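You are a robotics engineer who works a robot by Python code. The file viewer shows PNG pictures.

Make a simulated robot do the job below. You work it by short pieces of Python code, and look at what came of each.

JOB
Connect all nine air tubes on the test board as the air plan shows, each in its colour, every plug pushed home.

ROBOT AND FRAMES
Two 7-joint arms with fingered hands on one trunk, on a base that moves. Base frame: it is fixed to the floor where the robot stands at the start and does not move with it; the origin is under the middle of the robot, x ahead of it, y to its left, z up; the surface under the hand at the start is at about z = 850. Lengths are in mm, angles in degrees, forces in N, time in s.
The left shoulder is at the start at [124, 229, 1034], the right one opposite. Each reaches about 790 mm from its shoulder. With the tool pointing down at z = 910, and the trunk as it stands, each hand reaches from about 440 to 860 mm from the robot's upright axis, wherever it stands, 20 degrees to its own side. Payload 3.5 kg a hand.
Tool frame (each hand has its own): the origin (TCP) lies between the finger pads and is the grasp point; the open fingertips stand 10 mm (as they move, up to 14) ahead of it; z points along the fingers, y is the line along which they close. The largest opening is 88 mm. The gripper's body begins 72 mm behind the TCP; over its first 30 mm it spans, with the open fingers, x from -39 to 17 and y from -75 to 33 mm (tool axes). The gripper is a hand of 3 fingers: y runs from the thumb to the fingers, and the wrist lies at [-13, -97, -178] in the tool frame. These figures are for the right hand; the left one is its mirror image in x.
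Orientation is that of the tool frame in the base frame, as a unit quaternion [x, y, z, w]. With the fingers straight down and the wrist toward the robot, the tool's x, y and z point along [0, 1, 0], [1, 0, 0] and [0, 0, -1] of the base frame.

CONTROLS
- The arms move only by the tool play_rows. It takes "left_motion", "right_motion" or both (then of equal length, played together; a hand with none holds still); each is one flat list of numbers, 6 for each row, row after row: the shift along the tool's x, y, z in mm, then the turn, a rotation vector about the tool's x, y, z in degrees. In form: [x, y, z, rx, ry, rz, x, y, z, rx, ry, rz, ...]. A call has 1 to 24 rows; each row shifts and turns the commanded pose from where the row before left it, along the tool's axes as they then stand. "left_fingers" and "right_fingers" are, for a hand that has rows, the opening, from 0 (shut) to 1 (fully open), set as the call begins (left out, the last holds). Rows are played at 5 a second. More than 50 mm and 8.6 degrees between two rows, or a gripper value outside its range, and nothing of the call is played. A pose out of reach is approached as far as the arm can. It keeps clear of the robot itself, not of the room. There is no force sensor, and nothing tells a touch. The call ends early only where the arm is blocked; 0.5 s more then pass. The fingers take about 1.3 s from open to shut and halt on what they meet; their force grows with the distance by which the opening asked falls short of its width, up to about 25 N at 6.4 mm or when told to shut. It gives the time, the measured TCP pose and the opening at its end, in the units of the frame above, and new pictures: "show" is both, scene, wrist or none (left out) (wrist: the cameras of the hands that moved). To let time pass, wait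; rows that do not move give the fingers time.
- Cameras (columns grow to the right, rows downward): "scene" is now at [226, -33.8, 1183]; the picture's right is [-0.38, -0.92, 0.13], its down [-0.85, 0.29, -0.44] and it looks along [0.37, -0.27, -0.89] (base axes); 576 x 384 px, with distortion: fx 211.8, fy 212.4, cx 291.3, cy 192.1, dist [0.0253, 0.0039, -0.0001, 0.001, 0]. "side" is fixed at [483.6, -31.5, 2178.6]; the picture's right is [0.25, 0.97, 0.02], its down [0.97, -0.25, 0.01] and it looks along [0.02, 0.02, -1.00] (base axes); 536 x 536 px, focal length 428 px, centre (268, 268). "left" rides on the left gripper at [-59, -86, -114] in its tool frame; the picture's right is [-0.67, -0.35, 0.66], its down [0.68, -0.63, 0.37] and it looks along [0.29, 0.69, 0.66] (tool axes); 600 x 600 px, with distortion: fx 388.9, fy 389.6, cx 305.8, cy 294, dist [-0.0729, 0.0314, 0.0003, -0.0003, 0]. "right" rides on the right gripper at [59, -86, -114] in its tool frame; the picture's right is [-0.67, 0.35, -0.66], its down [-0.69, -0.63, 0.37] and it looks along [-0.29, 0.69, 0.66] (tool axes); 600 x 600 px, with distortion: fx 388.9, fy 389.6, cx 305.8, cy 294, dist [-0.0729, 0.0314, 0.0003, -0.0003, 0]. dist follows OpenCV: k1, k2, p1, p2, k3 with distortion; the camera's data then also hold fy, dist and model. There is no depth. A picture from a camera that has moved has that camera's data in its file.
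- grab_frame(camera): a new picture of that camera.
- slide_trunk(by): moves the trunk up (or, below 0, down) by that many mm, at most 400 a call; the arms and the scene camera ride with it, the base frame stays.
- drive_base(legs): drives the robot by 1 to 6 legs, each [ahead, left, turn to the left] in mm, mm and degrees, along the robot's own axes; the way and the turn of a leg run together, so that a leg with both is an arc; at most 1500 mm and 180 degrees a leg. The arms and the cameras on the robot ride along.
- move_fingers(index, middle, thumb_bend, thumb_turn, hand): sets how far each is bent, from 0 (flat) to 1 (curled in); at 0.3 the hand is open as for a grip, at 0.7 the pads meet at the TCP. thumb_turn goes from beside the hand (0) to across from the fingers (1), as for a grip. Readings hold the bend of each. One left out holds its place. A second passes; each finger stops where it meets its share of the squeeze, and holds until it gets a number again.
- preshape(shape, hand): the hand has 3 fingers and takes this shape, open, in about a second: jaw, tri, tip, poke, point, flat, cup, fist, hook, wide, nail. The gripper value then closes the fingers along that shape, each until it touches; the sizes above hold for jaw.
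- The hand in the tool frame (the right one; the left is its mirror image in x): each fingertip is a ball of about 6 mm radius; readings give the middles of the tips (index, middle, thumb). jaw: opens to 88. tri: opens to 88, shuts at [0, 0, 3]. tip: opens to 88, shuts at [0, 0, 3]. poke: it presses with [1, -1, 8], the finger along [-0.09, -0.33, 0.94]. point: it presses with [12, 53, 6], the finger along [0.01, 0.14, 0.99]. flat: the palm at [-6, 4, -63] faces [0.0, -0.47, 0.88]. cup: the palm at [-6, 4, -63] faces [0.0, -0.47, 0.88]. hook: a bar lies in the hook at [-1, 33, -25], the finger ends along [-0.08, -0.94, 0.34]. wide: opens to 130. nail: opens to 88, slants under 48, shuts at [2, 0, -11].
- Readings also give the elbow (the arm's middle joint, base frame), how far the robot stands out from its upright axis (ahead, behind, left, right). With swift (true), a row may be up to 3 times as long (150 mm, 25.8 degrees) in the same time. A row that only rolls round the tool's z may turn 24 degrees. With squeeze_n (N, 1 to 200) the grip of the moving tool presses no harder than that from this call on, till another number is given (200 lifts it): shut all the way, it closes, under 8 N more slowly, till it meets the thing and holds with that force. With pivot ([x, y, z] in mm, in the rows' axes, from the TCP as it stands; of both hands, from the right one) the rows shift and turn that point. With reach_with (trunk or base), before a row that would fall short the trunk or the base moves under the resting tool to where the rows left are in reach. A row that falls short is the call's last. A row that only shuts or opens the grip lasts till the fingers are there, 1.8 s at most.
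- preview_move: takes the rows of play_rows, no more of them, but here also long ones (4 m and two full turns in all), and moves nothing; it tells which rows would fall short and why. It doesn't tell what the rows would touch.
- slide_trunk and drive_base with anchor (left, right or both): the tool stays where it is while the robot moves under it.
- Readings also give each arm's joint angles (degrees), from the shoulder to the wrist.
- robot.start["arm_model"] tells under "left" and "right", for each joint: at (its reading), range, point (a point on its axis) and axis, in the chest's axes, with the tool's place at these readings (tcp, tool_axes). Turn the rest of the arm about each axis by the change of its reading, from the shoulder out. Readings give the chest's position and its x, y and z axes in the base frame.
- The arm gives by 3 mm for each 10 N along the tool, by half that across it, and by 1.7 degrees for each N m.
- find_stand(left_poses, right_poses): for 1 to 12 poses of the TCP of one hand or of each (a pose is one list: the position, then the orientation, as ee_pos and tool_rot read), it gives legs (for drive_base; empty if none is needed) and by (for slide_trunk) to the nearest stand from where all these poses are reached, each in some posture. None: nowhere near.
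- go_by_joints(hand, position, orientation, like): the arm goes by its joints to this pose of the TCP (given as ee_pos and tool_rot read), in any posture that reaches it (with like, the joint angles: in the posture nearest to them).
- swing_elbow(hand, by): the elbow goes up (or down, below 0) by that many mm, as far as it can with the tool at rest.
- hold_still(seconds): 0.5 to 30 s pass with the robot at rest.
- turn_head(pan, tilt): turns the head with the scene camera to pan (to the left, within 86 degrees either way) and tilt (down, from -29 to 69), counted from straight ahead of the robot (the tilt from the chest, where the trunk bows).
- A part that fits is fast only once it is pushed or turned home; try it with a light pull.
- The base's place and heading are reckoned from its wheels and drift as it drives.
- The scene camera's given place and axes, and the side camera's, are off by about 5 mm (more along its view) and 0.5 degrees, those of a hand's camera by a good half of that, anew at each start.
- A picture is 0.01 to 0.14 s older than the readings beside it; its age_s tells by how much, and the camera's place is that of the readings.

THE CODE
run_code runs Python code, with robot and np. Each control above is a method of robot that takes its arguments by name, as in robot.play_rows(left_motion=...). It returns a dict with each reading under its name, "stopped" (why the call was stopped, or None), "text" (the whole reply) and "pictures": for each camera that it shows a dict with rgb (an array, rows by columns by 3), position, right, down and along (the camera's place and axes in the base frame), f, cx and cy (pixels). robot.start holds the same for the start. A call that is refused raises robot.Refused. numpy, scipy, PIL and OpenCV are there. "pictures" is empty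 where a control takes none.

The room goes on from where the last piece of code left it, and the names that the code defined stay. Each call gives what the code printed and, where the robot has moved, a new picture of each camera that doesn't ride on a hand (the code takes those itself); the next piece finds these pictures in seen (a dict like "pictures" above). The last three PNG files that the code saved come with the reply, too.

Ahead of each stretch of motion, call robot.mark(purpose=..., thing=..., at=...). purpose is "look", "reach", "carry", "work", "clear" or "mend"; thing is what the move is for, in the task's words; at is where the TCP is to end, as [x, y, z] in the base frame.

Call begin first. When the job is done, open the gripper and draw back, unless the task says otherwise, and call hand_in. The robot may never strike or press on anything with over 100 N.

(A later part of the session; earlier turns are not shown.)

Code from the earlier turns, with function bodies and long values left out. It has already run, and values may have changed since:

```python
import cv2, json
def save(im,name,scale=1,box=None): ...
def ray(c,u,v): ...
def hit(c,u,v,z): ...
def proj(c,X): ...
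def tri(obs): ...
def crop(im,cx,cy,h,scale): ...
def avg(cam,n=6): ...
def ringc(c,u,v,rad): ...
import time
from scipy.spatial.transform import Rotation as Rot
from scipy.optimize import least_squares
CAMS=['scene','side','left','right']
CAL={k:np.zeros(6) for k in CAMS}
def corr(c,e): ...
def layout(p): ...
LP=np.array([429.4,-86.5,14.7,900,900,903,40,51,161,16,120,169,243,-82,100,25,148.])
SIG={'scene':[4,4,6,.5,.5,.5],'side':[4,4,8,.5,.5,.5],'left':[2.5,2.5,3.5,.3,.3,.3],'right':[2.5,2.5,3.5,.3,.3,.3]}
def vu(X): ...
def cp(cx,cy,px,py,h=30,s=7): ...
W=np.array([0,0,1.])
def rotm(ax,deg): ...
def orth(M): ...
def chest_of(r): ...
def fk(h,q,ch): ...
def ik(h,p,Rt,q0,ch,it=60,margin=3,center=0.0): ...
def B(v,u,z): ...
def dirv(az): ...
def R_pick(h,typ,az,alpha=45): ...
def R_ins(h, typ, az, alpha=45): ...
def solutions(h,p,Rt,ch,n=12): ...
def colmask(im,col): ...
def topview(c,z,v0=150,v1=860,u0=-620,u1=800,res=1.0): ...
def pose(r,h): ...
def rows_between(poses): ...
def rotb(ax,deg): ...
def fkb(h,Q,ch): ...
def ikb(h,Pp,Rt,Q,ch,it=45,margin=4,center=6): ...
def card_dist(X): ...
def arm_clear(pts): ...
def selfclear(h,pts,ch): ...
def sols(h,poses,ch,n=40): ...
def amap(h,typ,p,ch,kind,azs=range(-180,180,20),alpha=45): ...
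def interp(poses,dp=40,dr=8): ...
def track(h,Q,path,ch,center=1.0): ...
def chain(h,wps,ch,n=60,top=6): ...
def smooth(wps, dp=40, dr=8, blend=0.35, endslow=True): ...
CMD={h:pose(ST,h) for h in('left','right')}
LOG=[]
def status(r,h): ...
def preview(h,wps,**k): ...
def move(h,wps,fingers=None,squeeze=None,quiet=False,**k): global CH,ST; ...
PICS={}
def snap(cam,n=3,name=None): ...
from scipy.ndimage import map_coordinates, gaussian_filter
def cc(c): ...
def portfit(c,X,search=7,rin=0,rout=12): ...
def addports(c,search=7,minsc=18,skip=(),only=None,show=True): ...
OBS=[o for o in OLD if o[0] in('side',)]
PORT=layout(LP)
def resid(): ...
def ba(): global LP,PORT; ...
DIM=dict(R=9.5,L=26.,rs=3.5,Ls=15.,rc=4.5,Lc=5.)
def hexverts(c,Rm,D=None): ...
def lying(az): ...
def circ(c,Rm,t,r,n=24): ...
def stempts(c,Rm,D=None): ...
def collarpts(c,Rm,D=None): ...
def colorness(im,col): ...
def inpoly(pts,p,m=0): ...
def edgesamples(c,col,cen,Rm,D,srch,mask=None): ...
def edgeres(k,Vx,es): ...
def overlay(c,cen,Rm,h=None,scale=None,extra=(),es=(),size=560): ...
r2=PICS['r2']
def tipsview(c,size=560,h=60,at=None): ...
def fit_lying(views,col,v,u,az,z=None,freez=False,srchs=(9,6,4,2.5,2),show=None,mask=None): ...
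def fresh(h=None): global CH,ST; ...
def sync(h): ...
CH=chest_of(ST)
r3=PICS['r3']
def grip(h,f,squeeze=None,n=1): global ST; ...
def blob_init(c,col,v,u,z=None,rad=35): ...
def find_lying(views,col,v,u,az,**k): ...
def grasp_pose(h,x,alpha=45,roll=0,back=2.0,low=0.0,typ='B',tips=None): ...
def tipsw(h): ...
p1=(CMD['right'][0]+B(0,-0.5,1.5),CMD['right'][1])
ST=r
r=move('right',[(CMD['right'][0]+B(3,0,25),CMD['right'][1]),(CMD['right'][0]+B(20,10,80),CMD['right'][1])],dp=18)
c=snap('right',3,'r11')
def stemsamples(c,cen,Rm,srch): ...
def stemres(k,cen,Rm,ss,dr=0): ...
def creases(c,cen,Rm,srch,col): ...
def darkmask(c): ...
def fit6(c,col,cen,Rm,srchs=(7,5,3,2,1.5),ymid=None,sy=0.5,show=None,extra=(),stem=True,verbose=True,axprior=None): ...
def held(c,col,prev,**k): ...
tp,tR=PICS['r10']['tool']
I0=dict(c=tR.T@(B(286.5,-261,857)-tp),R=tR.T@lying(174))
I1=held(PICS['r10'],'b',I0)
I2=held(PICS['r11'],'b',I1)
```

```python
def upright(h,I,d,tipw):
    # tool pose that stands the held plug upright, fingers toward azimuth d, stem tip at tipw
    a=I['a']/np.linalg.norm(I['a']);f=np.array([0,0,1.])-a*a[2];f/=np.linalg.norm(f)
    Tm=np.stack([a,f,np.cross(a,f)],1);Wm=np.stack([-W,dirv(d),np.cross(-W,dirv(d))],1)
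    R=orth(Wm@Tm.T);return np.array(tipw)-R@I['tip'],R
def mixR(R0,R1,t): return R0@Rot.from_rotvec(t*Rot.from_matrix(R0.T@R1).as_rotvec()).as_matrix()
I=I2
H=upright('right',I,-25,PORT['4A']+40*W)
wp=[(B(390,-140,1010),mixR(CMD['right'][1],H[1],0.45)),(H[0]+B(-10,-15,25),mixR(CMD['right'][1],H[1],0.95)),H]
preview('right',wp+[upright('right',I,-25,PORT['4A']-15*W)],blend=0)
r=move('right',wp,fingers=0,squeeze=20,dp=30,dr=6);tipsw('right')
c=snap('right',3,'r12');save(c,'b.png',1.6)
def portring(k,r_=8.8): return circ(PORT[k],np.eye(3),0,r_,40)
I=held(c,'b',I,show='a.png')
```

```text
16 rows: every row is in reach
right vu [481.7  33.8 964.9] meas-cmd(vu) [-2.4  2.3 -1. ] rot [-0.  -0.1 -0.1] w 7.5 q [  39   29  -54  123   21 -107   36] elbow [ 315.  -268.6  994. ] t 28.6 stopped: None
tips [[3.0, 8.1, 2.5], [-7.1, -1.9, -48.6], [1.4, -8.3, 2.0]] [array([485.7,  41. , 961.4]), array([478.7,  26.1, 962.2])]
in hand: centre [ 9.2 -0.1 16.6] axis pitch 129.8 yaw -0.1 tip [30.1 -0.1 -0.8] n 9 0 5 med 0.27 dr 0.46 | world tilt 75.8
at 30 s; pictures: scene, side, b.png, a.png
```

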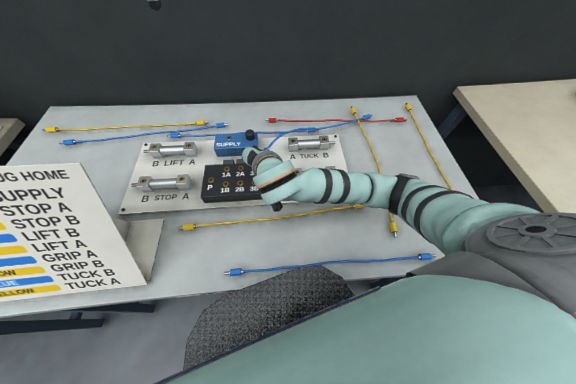

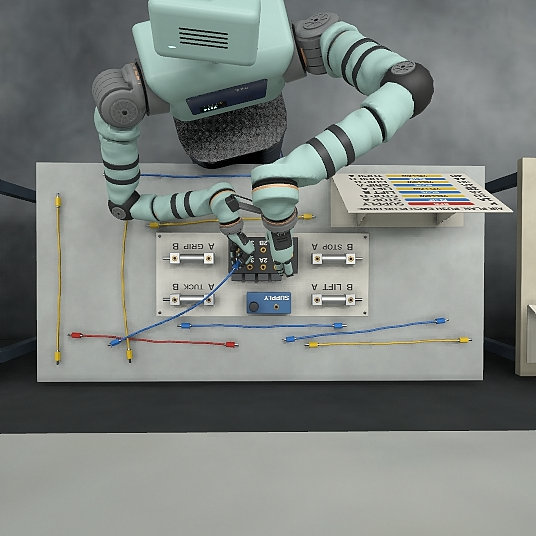

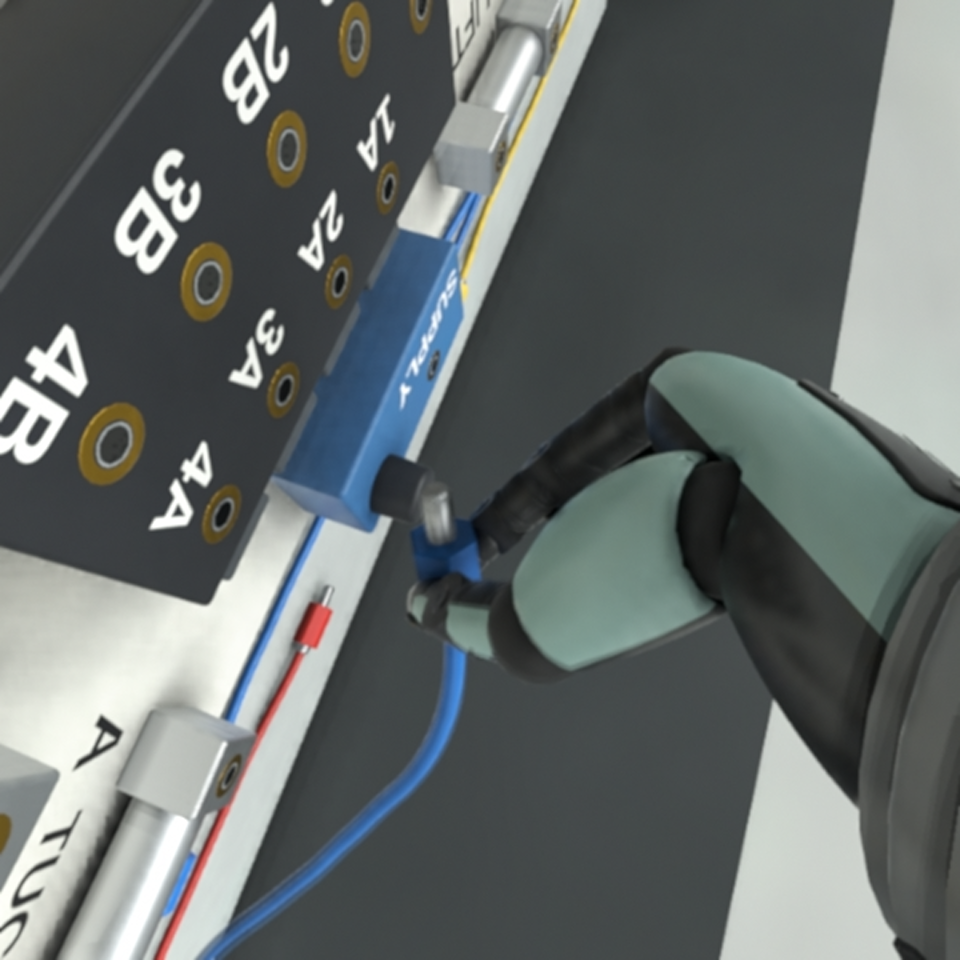

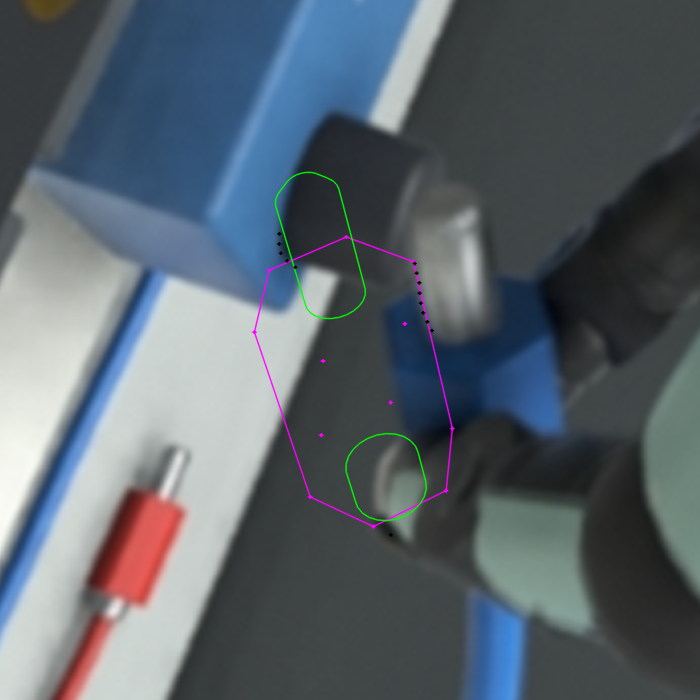

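```python
c=snap('right',3,'r13');save(np.hstack([cv2.resize(crop(c,280,350,70,5),(700,700)),cv2.resize(crop(snap('side',3,'sd1'),200,300,110,4),(700,700))]),'a.png')
l=snap('left',3,'l2');save(l,'b.png',1.6)
addports(PICS['r11']);addports(c);ba();resid()
```

```text
right 4A(0.9,-0.2|24/8) 4B(0.6,-0.2|24/9) GRIPA(0.7,-0.1|35/7)
right 1A(1.9,7.7|26/7) 1B(2.9,11.2|34/8) 2A(2.3,7.8|30/7) 2B(3.5,11.4|36/6) 3A(2.7,7.7|34/6) 3B(4.4,11.4|37/5) 4A(3.3,7.4|40/6) 4B(5.7,11.1|44/5)
LP [431.4  -82.68  14.6  897.13 895.25 901.    40.    51.99 162.    15.97
 119.97 172.09 243.73 -84.01 101.88  26.   150.79] sd [0.18 0.22 0.04 0.2  0.25 0.63] rms 0.68
left [-5.27 -1.82 -2.84  0.13  0.33  0.22] [0.39 0.32 0.42 0.05 0.04 0.05]
right [ 2.56  1.37 -3.61  0.11  0.1   0.09] [0.34 0.25 0.12 0.05 0.04 0.02]

 side 2A [ 0. -0.] 3A [ 0.1 -0.1] 4A [ 0. -0.] 2B [ 0.  -0.1] 3B [0. 0.] 4B [-0.  0.] P [ 0. -0.] SUP [-0.   0.1] STOPA [ 0. -0.] STOPB [-0. -0.] LIFTA [-0.1 -0. ] LIFTB [-0.   0.1] GRIPA [ 0.1 -0. ] GRIPB [ 0.  -0.1] TUCKA [-0.   0.2] TUCKB [-0.   0.2] 
 scene 1A [-0.  0.] 1B [-0.  0.] 2A [-0. -0.] 2B [0. 0.] 3A [0. 0.] 3B [ 0. -0.] 4A [ 0. -0.] 4B [ 0. -0.] P [-0.  0.] STOPA [ 0. -0.] LIFTB [-0.  0.] GRIPA [-0. -0.] GRIPB [ 0. -0.] 
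 scene STOPA [-0.1 -0.1] STOPB [0.1 0.1] 
 left 1A [0. 0.] 1B [ 0.1 -0.1] 2A [0. 0.] 2B [ 0.  -0.1] 3A [ 0. -0.] P [-0.  0.] SUP [-0.1  0.1] STOPB [-0.4  0.1] LIFTA [-0.2  0.1] 
 right 4A [ 0.1 -0.1] SUP [0.3 0.1] GRIPA [ 0. -0.] GRIPB [-0. -0.] TUCKA [-0.   0.1] TUCKB [-0.   0.1] 
 left 1A [0. 0.] 1B [-0.1 -0. ] 2A [0.  0.1] 2B [-0.1 -0. ] 3A [0.  0.2] P [ 0. -0.] SUP [0.1 0. ] STOPA [ 0.1 -0.2] LIFTA [ 0.2 -0.1] LIFTB [ 0.1 -0.1] 
 right SUP [-0.2 -0.2] GRIPA [-0.1  0. ] GRIPB [ 0.1 -0. ] TUCKA [-0.1 -0. ] TUCKB [ 0.  -0.1] 
 right 3A [ 0.  -0.1] 3B [ 0.  -0.1] 4A [ 0.2 -0. ] 4B [0.1 0. ] GRIPA [0.5 0. ] 
 right 4A [-0.9  0.1] 4B [-0.7  0.1] GRIPA [-0.5 -0. ] 
 right 1A [-0.  0.] 1B [-0.1 -0. ] 2A [ 0. -0.] 2B [-0.1 -0.1] 3A [0.1 0. ] 3B [-0. -0.] 4A [0.1 0.1] 4B [0.1 0. ]
at 31 s; pictures: a.png, b.png
```

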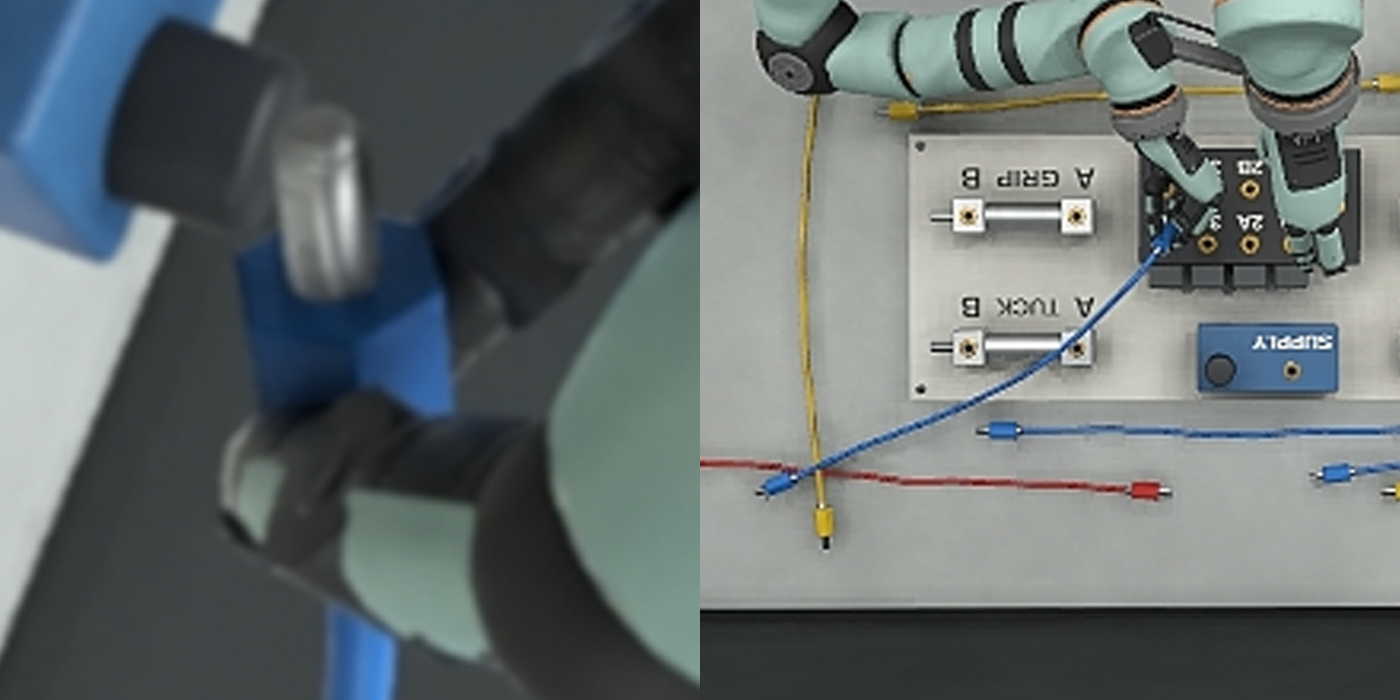

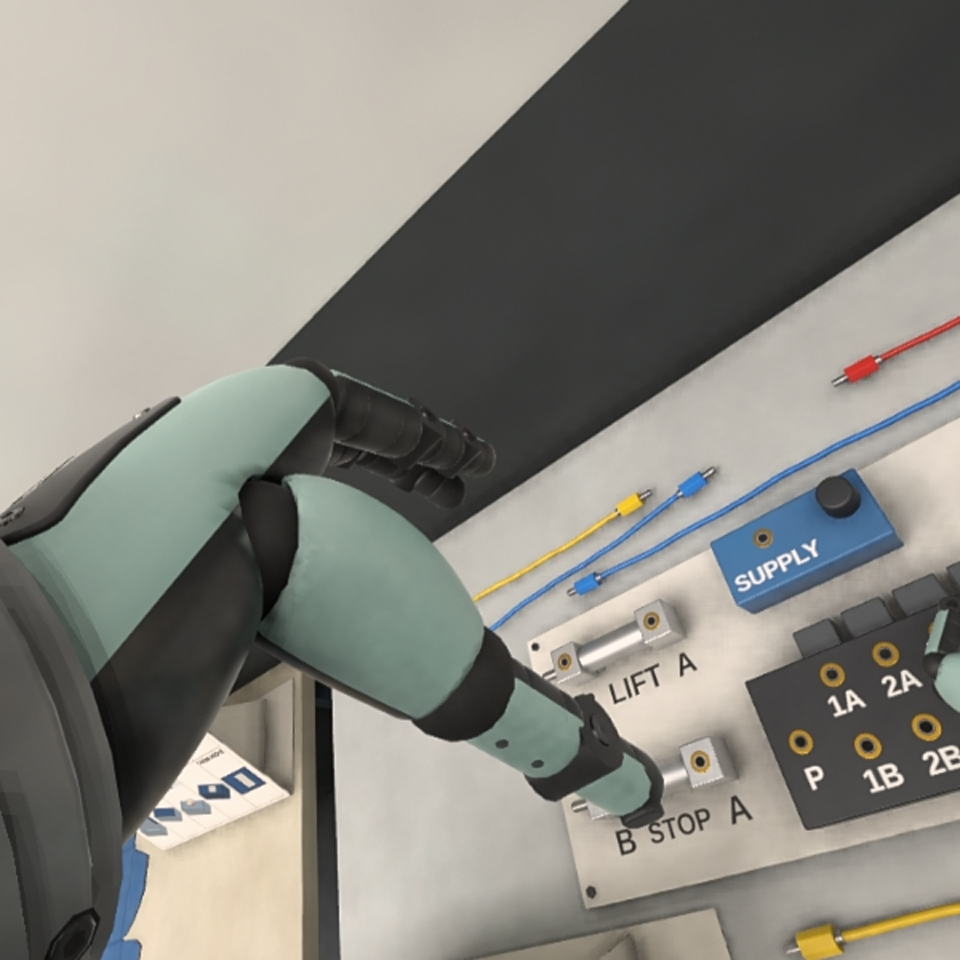

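```python
c=PICS['r13'];best=None
for pit in(115,130,145):
  for ro in(0,20,40):
    a=np.array([np.sin(np.radians(pit)),0,np.cos(np.radians(pit))]);x_=np.array([0,1.,0]);Rm=np.stack([x_,np.cross(a,x_),a],1)@rotm([0,0,1],ro)
    J=held(c,'b',dict(c=np.array([3,0,2.]),R=Rm),verbose=False,sy=1.5)
    print(pit,ro,J['c'].round(1),np.degrees(np.arctan2(J['a'][0],J['a'][2])).round(),np.degrees(np.arcsin(J['a'][1])).round(),J['n'],round(J['cost'],3))
    if best is None or J['cost']/J['n']<best['cost']/best['n']: best=J
save(best['img'],'a.png')
Rl=R_ins('right','B',-12,alpha=50)
wp=[(B(400,-130,985),mixR(CMD['right'][1],Rl,0.5)),(B(300,-258,930),Rl),(B(295,-260,868),Rl)]
preview('right',wp)
T=track('right',ST['right_joint angles'],smooth([CMD['right']]+wp),CH);print({k:v.round() for k,v in T.items() if k!='hist'})
```

```text
115 0 [ 0.5 -0.6  0.7] 118.0 21.0 38 0.049
115 20 [ 1.1  0.1 -0.3] 132.0 -6.0 25 0.035
115 40 [ 1.1  0.1 -0.3] 132.0 -6.0 25 0.034
130 0 [ 0.3 -0.5  0.9] 123.0 15.0 28 0.043
130 20 [ 1.3 -0.4  0.3] 132.0 1.0 27 0.015
130 40 [ 1.3 -0.2  1.1] 134.0 2.0 24 0.008
145 0 [ 1.4 -0.3  0.2] 133.0 -1.0 28 0.014
145 20 [ 1.3 -0.2  0.5] 133.0 -0.0 29 0.013
145 40 [ 1.2 -0.7  0.3] 131.0 3.0 28 0.038
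12 rows: right hand would fall short: row 4, 5, 6, 7, 8, 9, 10 (row 4: joint 4 at its end (1 is at the shoulder); short by 22.0 mm and 1.0 degrees; another posture of the arm reaches the last pose; with reach_with the robot looks for a place from which the rows are in reach)
{'Q': array([[-52.,  72.,  -6., 140., -18., -18.,  18.]]), 'err': array([69.]), 'mg': array([4.]), 'ez': array([921.]), 'card': array([273.]), 'self': array([-45.]), 'trav': array([404.])}
at 31 s; pictures: scene, side, a.png
```

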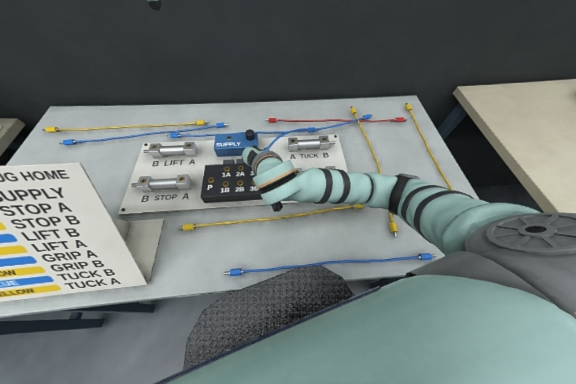

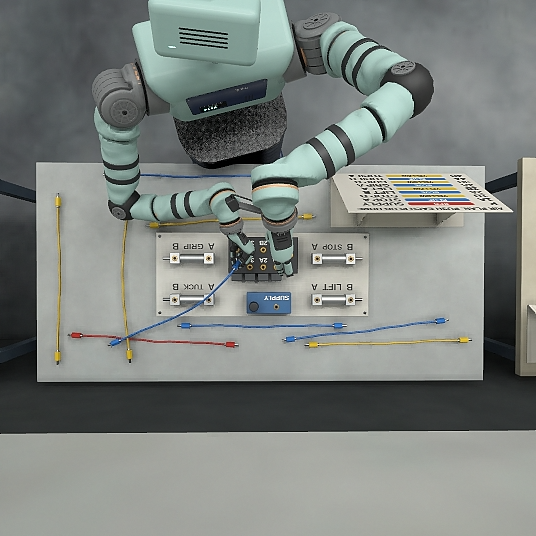

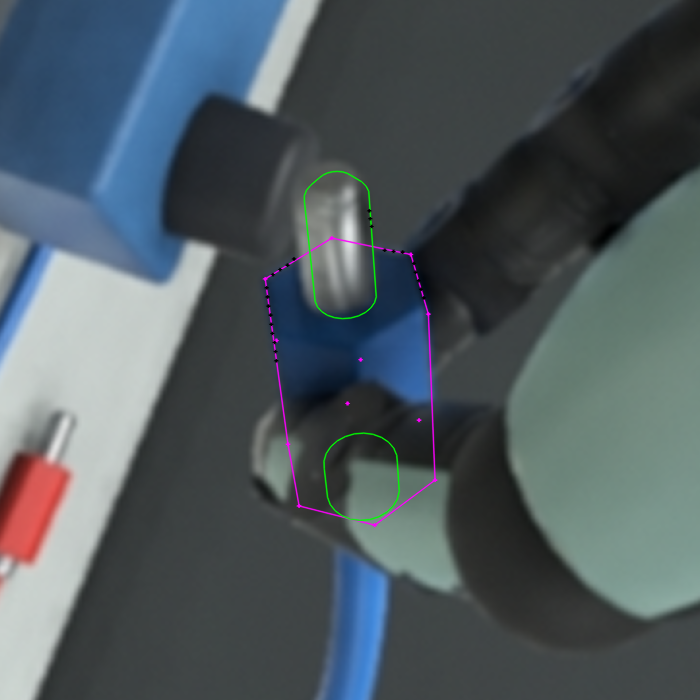

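```python
from scipy.sparse import lil_matrix
def ba(verbose=True):
    global LP,PORT
    groups={}
    for cn,c,k,u,v in OBS: groups.setdefault(id(c),[cn,c,[],[]]);groups[id(c)][2].append(k);groups[id(c)][3].append((u,v))
    G=list(groups.values());n0=17+24
    def res(x):
        L=layout(x[:17]);E={k:x[17+6*i:23+6*i] for i,k in enumerate(CAMS)};out=[]
        for j,(cn,c,ks,uv) in enumerate(G):
            e=x[n0+6*j:n0+6*j+6]
            out.append(((np.atleast_2d(proj(corr(c,E[cn]+e),[L[k] for k in ks]))-uv)/0.2).ravel());out.append(e/[.3,.3,.3,.05,.05,.05])
        for k in CAMS: out.append(E[k]/SIG[k])
        out.append(np.array([(x[6]-40)/0.05,(x[7]-52)/0.1]))
        return np.concatenate(out)
    s=least_squares(res,np.concatenate([LP]+[CAL[k] for k in CAMS]+[np.zeros(6*len(G))]),loss='soft_l1',f_scale=2,max_nfev=15)
    LP=s.x[:17];PORT=layout(LP)
    for i,k in enumerate(CAMS): CAL[k]=s.x[17+6*i:23+6*i]
    sd=np.sqrt(np.diag(np.linalg.inv(s.jac.T@s.jac)))
    if verbose:
        print('LP',LP.round(2),'sd',sd[:6].round(2),'rms',np.sqrt(np.mean(s.fun**2)).round(2))
        for i,k in enumerate(CAMS[2:]): print(k,CAL[k].round(2),sd[29+6*i:35+6*i].round(2))
    return s,sd
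s,sd=ba()
xy=fit_lying([r3,r2,PICS['r5'],PICS['r7'],PICS['r11']],'y',286.6,-303.1,173,freez=True)
save(np.hstack([tipsview(r2,h=45),tipsview(PICS['r7'],h=45),tipsview(PICS['r13'],h=45)]),'a.png')
Rl=R_pick('right','B',172,30)
wp=[(B(400,-130,1000),mixR(CMD['right'][1],Rl,0.55)),(B(310,-255,935),Rl),(B(292,-262,864),Rl)]
preview('right',wp)
T=track('right',ST['right_joint angles'],smooth([CMD['right']]+wp),CH);print({k:v.round() for k,v in T.items() if k!='hist'})
```

```text
LP [431.14 -82.88  14.65 896.76 894.92 900.28  39.98  51.98 161.92  15.98
 120.05 172.03 243.74 -83.94 101.88  25.92 150.69] sd [0.38 0.52 0.06 0.44 0.44 0.78] rms 0.32
left [-2.82 -2.47 -2.63  0.07  0.15  0.39] [1.04 0.94 0.6  0.1  0.11 0.09]
right [ 2.13  1.23 -3.71  0.02  0.1   0.07] [0.57 0.51 0.33 0.07 0.06 0.05]
plug [ 288.6 -301.8  172.7  858. ] 360 0.84
14 rows: every row is in reach
{'Q': array([[-14.,  65.,  -4., 111., 135., -94., -22.]]), 'err': array([0.]), 'mg': array([4.]), 'ez': array([998.]), 'card': array([273.]), 'self': array([96.]), 'trav': array([129.])}
at 31 s; pictures: scene, side, a.png
```

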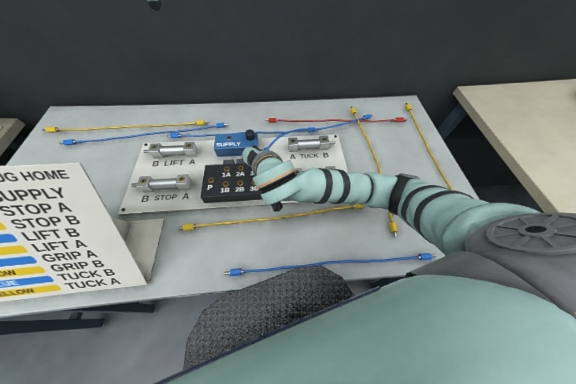

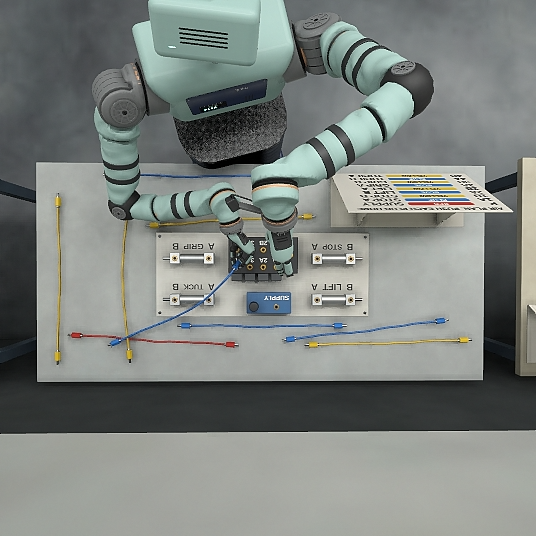

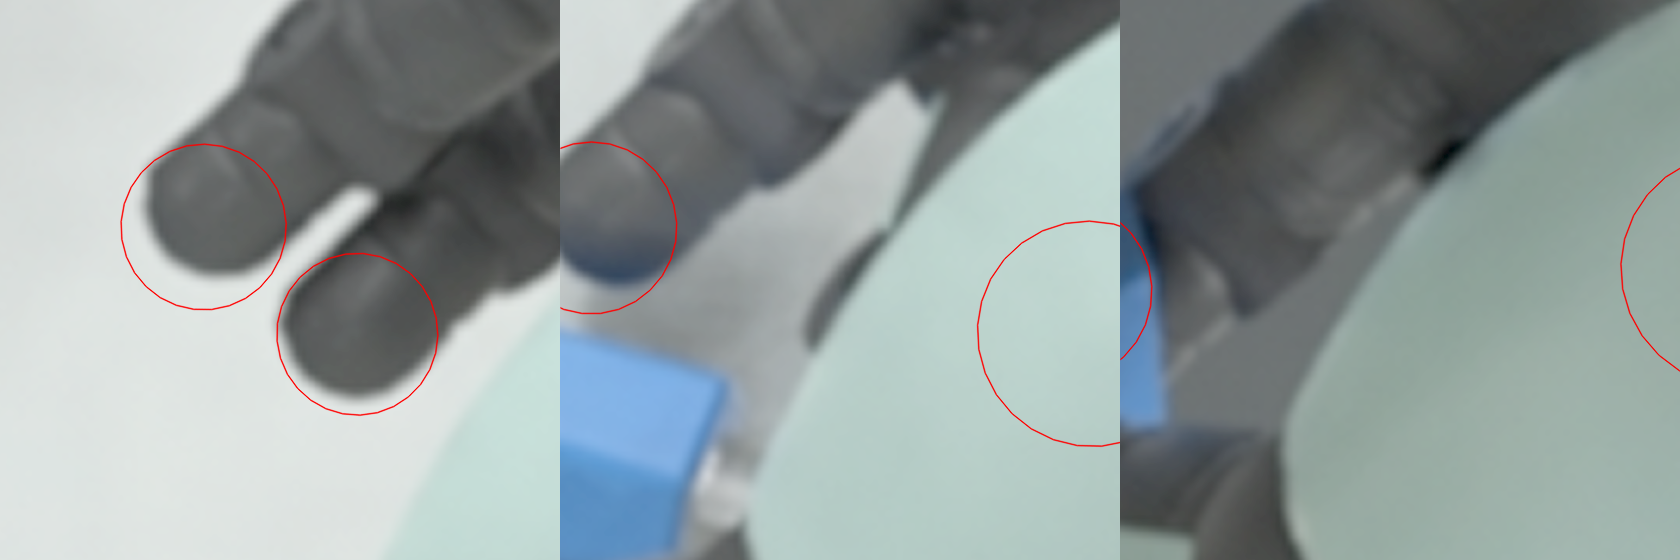

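```python
robot.mark(purpose='mend',thing='blue tube, near plug: lay it down to grip with three fingers',at=B(292,-262,864).round().tolist())
wp=[(B(400,-130,1000),mixR(CMD['right'][1],Rl,0.55)),(B(305,-250,930),Rl),(B(295,-255,880),Rl)]
r=move('right',wp,fingers=0,squeeze=8,dp=30,dr=7);tipsw('right')
c=snap('right',3,'r14');save(c,'b.png',1.6)
```

```text
right vu [ 293.  -252.7  880.4] meas-cmd(vu) [-1.9  2.2  0.4] rot [0.2 0.1 0.2] w 7.5 q [-14  62   0 114 135 -98 -15] elbow [ 124.4 -493.  1072.9] t 34.5 stopped: None
tips [[1.4, 8.8, 2.7], [-7.1, -1.9, -48.6], [2.3, -9.4, 2.1]] [array([ 291.7, -243.6,  878.7]), array([ 288.7, -261.6,  879.8])]
at 36 s; pictures: scene, side, b.png
```

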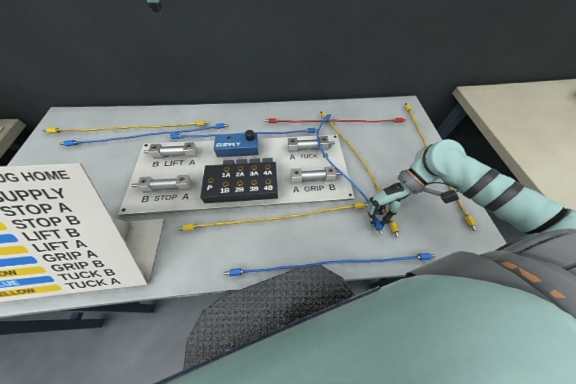

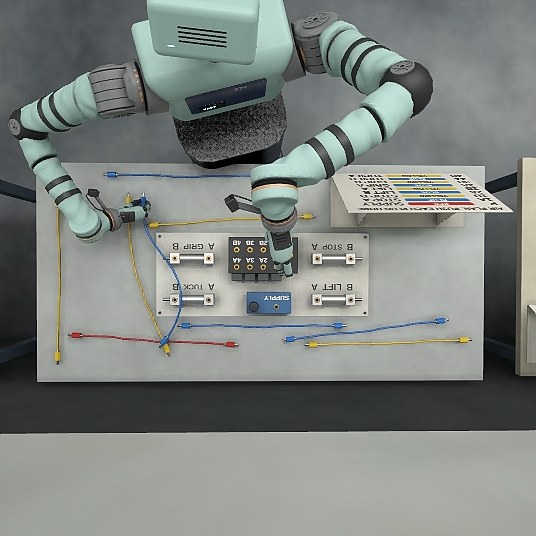

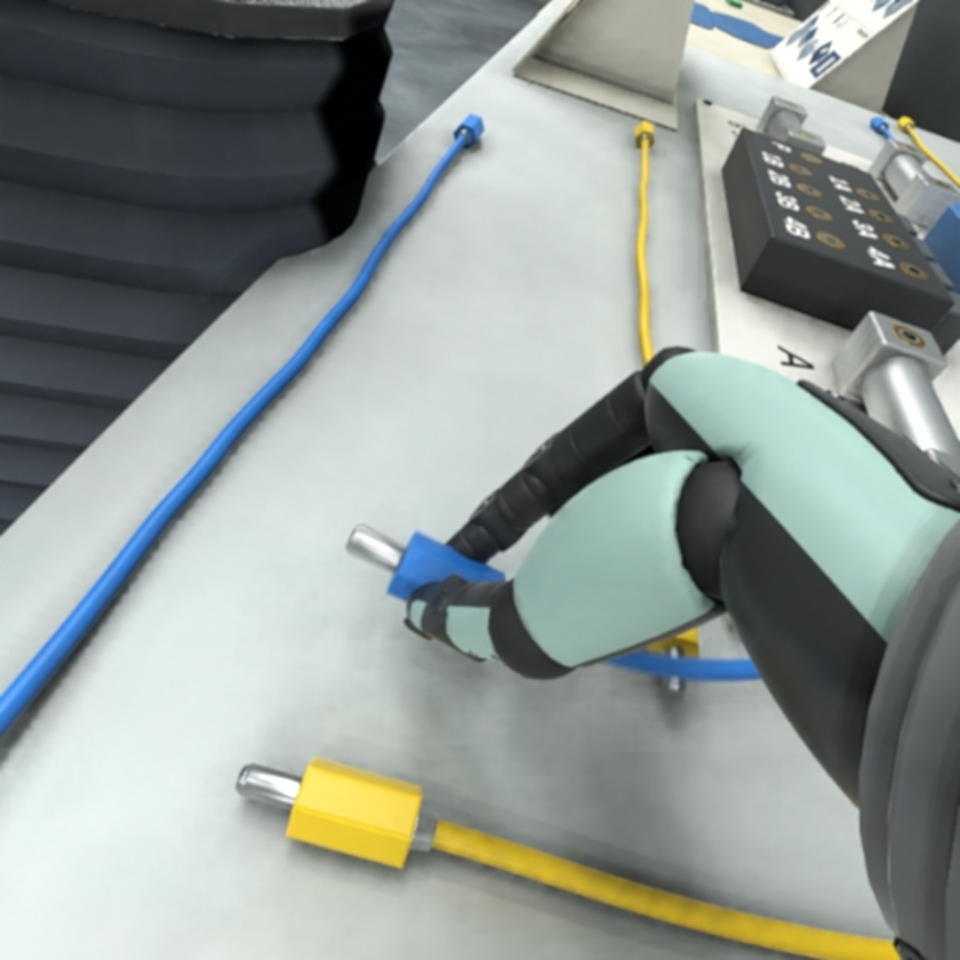

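```python
r=move('right',[(B(270,-248,868),Rl),(B(268,-248,861),Rl)],dp=15);tipsw('right')
r=grip('right',0.36)
r=move('right',[(B(280,-245,905),R_pick('right','B',180,25))],dp=25)
r=robot.preshape(shape='jaw',hand='right');ST=r;status(r,'right')
c=snap('right',1);time.sleep(0.5);c=snap('right',3,'r15');save(c,'b.png',1.6)
save(topview(cc(snap('side',4,'sd2')),857),'a.png')
```

```text
right vu [ 266.3 -246.7  862.4] meas-cmd(vu) [-1.6  1.2  1.4] rot [0.2 0.1 0.2] w 7.8 q [-18  59   1 118 130 -97 -16] elbow [  97.  -490.6 1058.8] t 38.2 stopped: None
tips [[-0.1, 9.5, 4.0], [-7.2, -3.7, -46.1], [0.5, -10.4, 3.3]] [array([ 265.7, -237. ,  858.8]), array([ 262.8, -256.7,  859.8])]
right vu [ 266.4 -246.9  862.2] meas-cmd(vu) [-1.5  1.   1.2] rot [ 0.3 -0.   0.2] w 28.9 q [-18  59   1 118 130 -97 -16] elbow [  99.8 -488.3 1055.9] t 40.1 stopped: None
[[0.2, 20.6, 3.9], [-6.5, -3.0, -39.6], [0.3, -23.2, 3.5]] [0.55, 0.93, 0.57, 1.0]
right vu [ 279.5 -244.   906.2] meas-cmd(vu) [-0.4  0.8  1.2] rot [0.4 0.1 0.2] w 29.0 q [ -15   65    3  123  135 -100  -15] elbow [ 122.3 -499.1 1082.7] t 41.0 stopped: None
right vu [ 279.4 -244.1  905.9] meas-cmd(vu) [-0.5  0.8  0.9] rot [0.3 0.2 0.3] w 84.1 q [ -15   65    3  123  135 -100  -15] elbow [ 126.2 -498.3 1081.3] t 41.9 stopped: None
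at 42 s; pictures: scene, side, b.png, a.png
```

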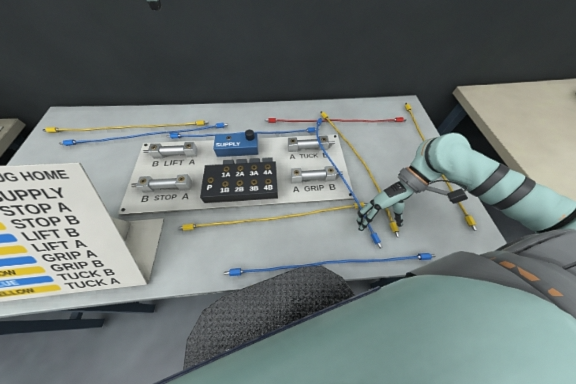

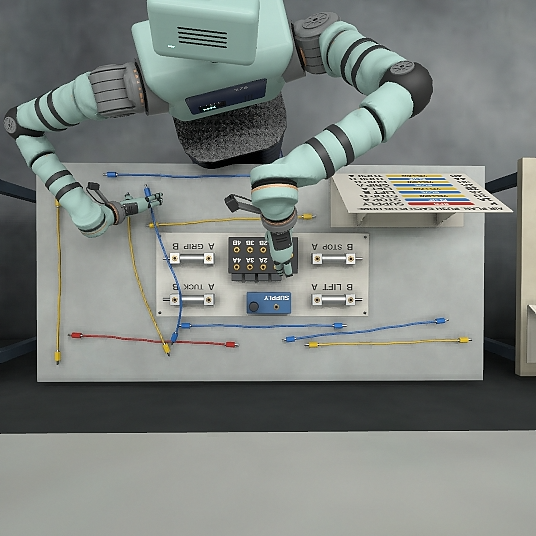

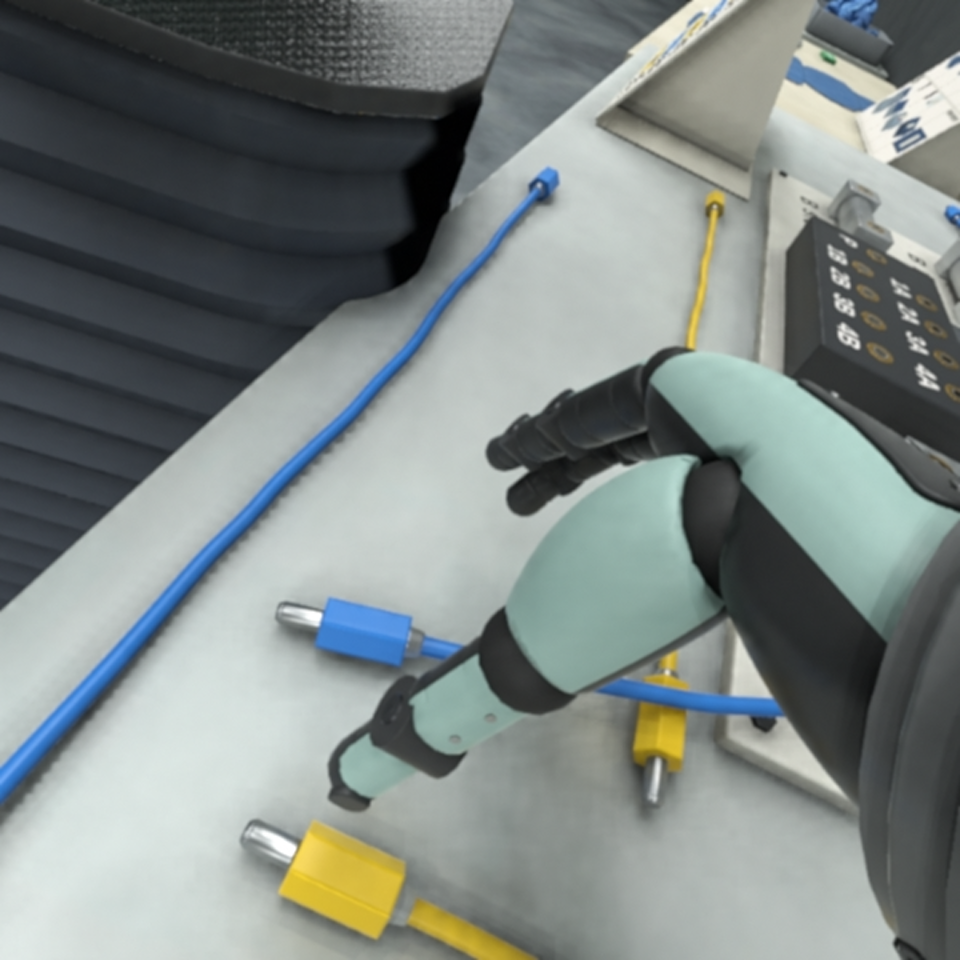

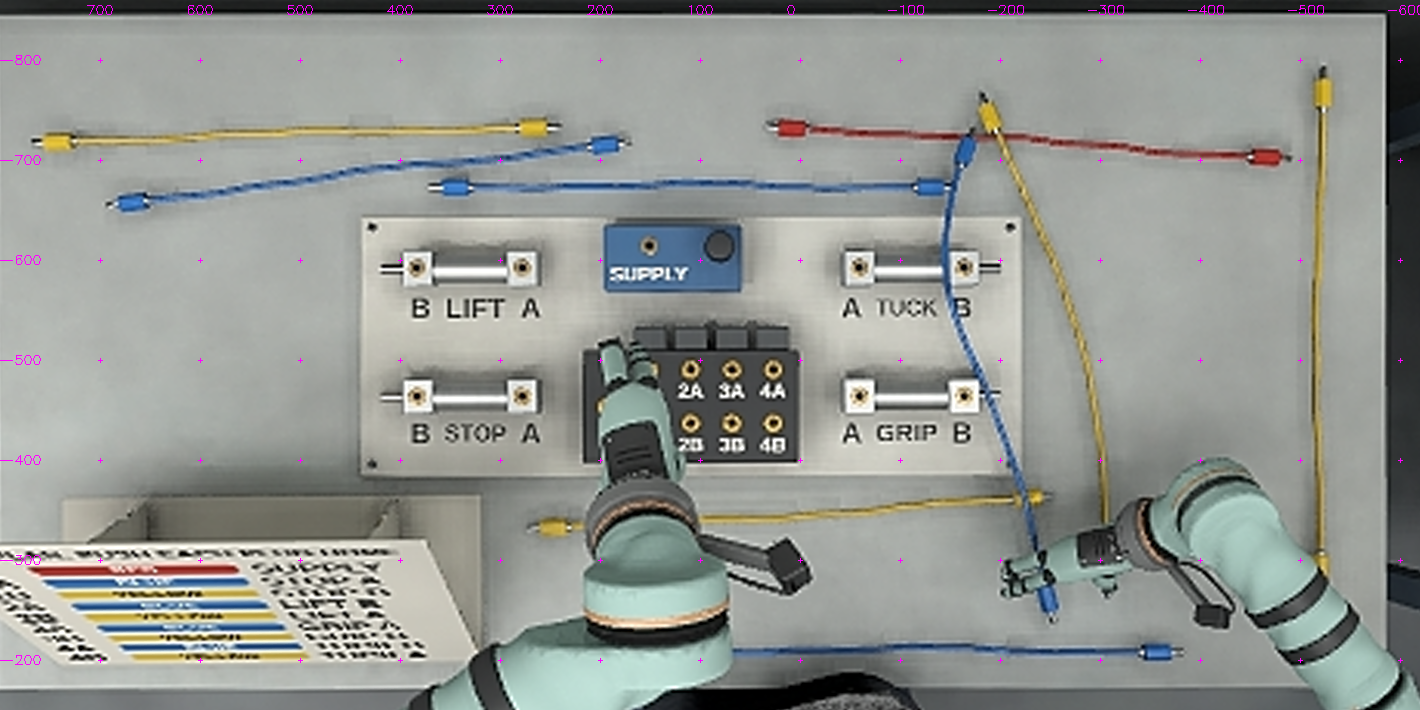

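```python
ZP=858.0
x=find_lying([PICS['r15']],'b',260,-248,-168,show='b.png')
def grasp_pose(h,x,alpha=22,roll=6,back=0.0,zlow=857.7,typ='B'):
    s=dirv(x[2]);c=B(x[0],x[1],x[3]);R=R_pick(h,typ,x[2],alpha)
    R2=rotm(s,roll)@R
    if R2[2,1]*roll<0: R2=rotm(s,-roll)@R
    mx=1 if h=='right' else -1
    tips=np.array([[5.4*mx,13.5,3.5],[-9.2*mx,14,2.8],[0,-14.5,2.4]])@R2.T
    mid=((tips[0]+tips[1])/2+tips[2])/2
    p=c-s*back-mid;p[2]=zlow+(x[3]-ZP)-tips[:,2].min()
    return p,R2
G=grasp_pose('right',x,back=1.0)
robot.mark(purpose='reach',thing='blue tube, near plug',at=G[0].round().tolist())
r=move('right',[(G[0]+20*W,G[1]),(G[0]+2.5*W,G[1])],fingers=0.36,squeeze=200,dp=12,dr=4)
def tipsw(h):
    p,R=pose(ST,h);print('tips',ST[h+'_fingertips'],[vu(p+R@t) for t in np.array(ST[h+'_fingertips'])])
tipsw('right')
c=snap('right',3,'r16');save(cv2.resize(crop(c,275,375,70,5),(700,700)),'a.png')
x=fit_lying([c,PICS['r15']],'b',*x[:3],show='b.png');print(vu(grasp_pose('right',x,back=1)[0]-pose(ST,'right')[0]))
```

```text
plug [ 261.  -245.9 -164.   858. ] 57 0.1
right vu [ 261.4 -245.   865. ] meas-cmd(vu) [-0.5  0.5  0.3] rot [0.1 0.1 0. ] w 32.7 q [ -12   60   -5  118  136 -108  -30] elbow [ 129.2 -483.1 1054.9] t 43.7 stopped: None
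tips [[5.3, 21.3, 3.1], [-9.0, 22.1, 3.2], [0.4, -21.7, 1.8]] [array([ 249.7, -226.2,  866.3]), array([ 262. , -221.2,  860.9]), array([ 266.3, -265.8,  861.3])]
plug [ 261.5 -245.7 -164.1  858. ] 107 0.29
[ 1.1 -0.3 -2.8]
at 44 s; pictures: scene, side, a.png, b.png
```

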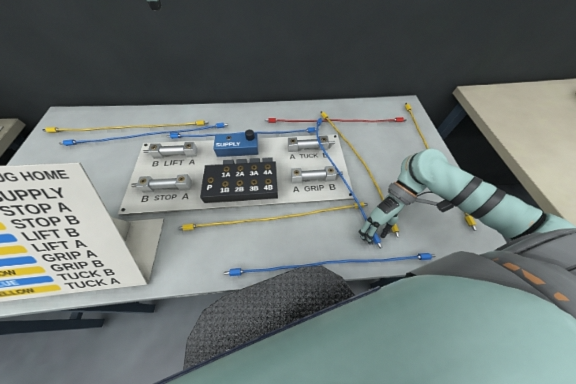

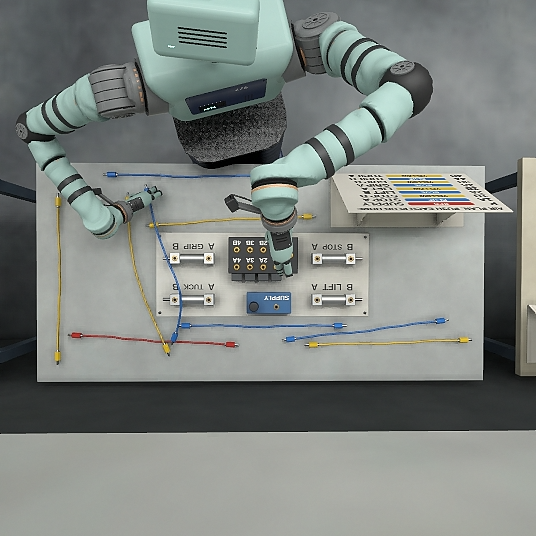

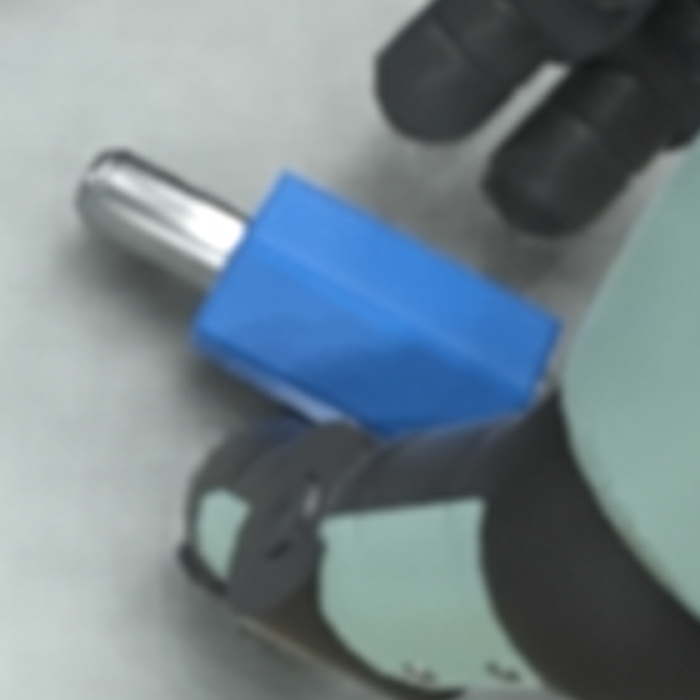

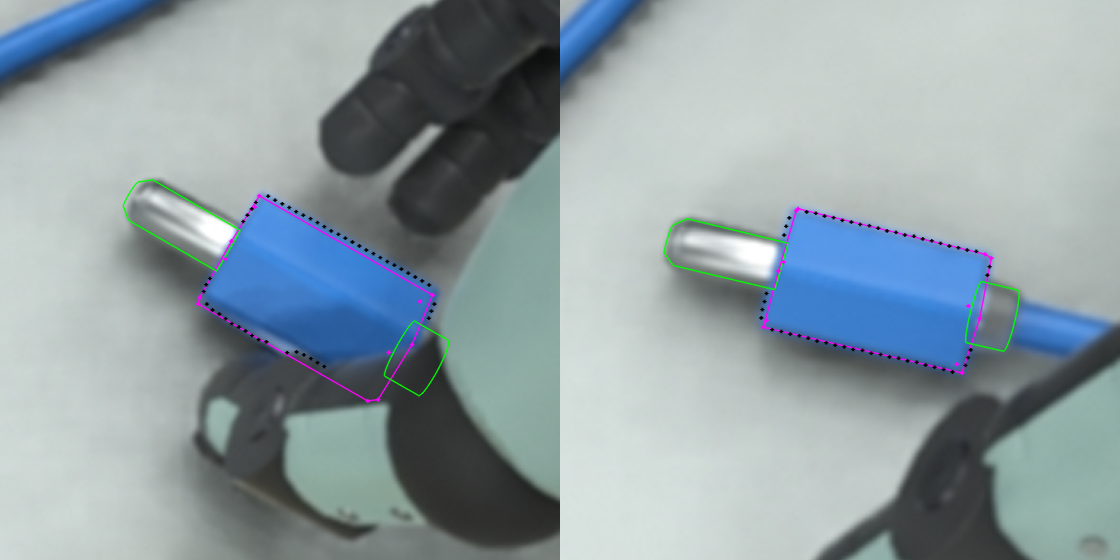

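```python
def rows(h,plist,fingers=None,squeeze=None,hold=0):
    global ST,CH
    kw={h+'_motion':rows_between([CMD[h]]+plist)+[0.]*6*hold}
    if fingers is not None: kw[h+'_fingers']=float(fingers)
    if squeeze is not None: kw['squeeze_n']=squeeze
    r=robot.play_rows(**kw);ST=r;CH=chest_of(r);LOG.append(r['text'])
    if plist: CMD[h]=plist[-1]
    status(r,h)
    if r['stopped'] or 'short' in r['text']: print(r['text']);CMD[h]=pose(r,h);raise RuntimeError('stopped')
    return r
def sh(h,v,u,z): return (CMD[h][0]+B(v,u,z),CMD[h][1])
def zoom(c,size=700,h=70):
    cx=275 if c['cam']=='right' else 336
    return cv2.resize(crop(c,cx,370,h,size/2/h),(size,size))
r=rows('right',[sh('right',1.1,-0.3,-2.8)],fingers=0,squeeze=12,hold=5);tipsw('right')
c=snap('right',3,'r17')
robot.mark(purpose='carry',thing='blue tube, near plug, to port 4A',at=(PORT['4A']+15*W).round().tolist())
r=move('right',[sh('right',3,0,25),sh('right',25,15,90)],dp=20);tipsw('right')
c2=snap('right',3,'r18');save(np.hstack([zoom(c),zoom(c2)]),'a.png')
tp,tR=c['tool'];I0=dict(c=tR.T@(B(x[0],x[1],x[3])-tp),R=tR.T@lying(x[2]))
I1=held(c,'b',I0,sy=2);I2=held(c2,'b',I1,sy=2);save(np.hstack([I1['img'],I2['img']]),'b.png')
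```

```text
right vu [ 261.8 -244.9  862.6] meas-cmd(vu) [-1.3  0.9  0.7] rot [ 0.1 -0.   0. ] w 13.9 q [ -12   60   -5  117  136 -108  -31] elbow [ 125.1 -482.9 1053.5] t 45.4 stopped: None
tips [[4.7, 9.7, 3.3], [-8.8, 12.6, 2.9], [-0.4, -12.7, 2.4]] [array([ 253.7, -237. ,  862.3]), array([ 265. , -230.3,  857.9]), array([ 264.7, -256.9,  858.9])]
right vu [ 287.8 -228.6  951.9] meas-cmd(vu) [-0.2  2.1 -0. ] rot [ 0.2 -0.   0.1] w 11.4 q [  -4   70   -1  123  150 -107  -20] elbow [ 169.  -495.7 1101.1] t 47.1 stopped: None
tips [[4.6, 9.0, 2.9], [-9.7, 10.9, 3.6], [0.3, -13.3, 2.1]] [array([ 280.2, -221.4,  951.8]), array([ 292. , -215.4,  946.1]), array([ 290.4, -241.5,  948.7])]
in hand: centre [ 1.1 -2.2 -1. ] axis pitch 64.4 yaw 1.6 tip [25.7 -1.4 10.7] n 34 11 20 med 0.14 dr 0.28 | world tilt 86.5
in hand: centre [ 1.3 -3.5  1.7] axis pitch 65.1 yaw 1.5 tip [26.  -2.8 13.2] n 32 11 22 med 0.13 dr 0.35 | world tilt 87.3
at 47 s; pictures: scene, side, a.png, b.png
```

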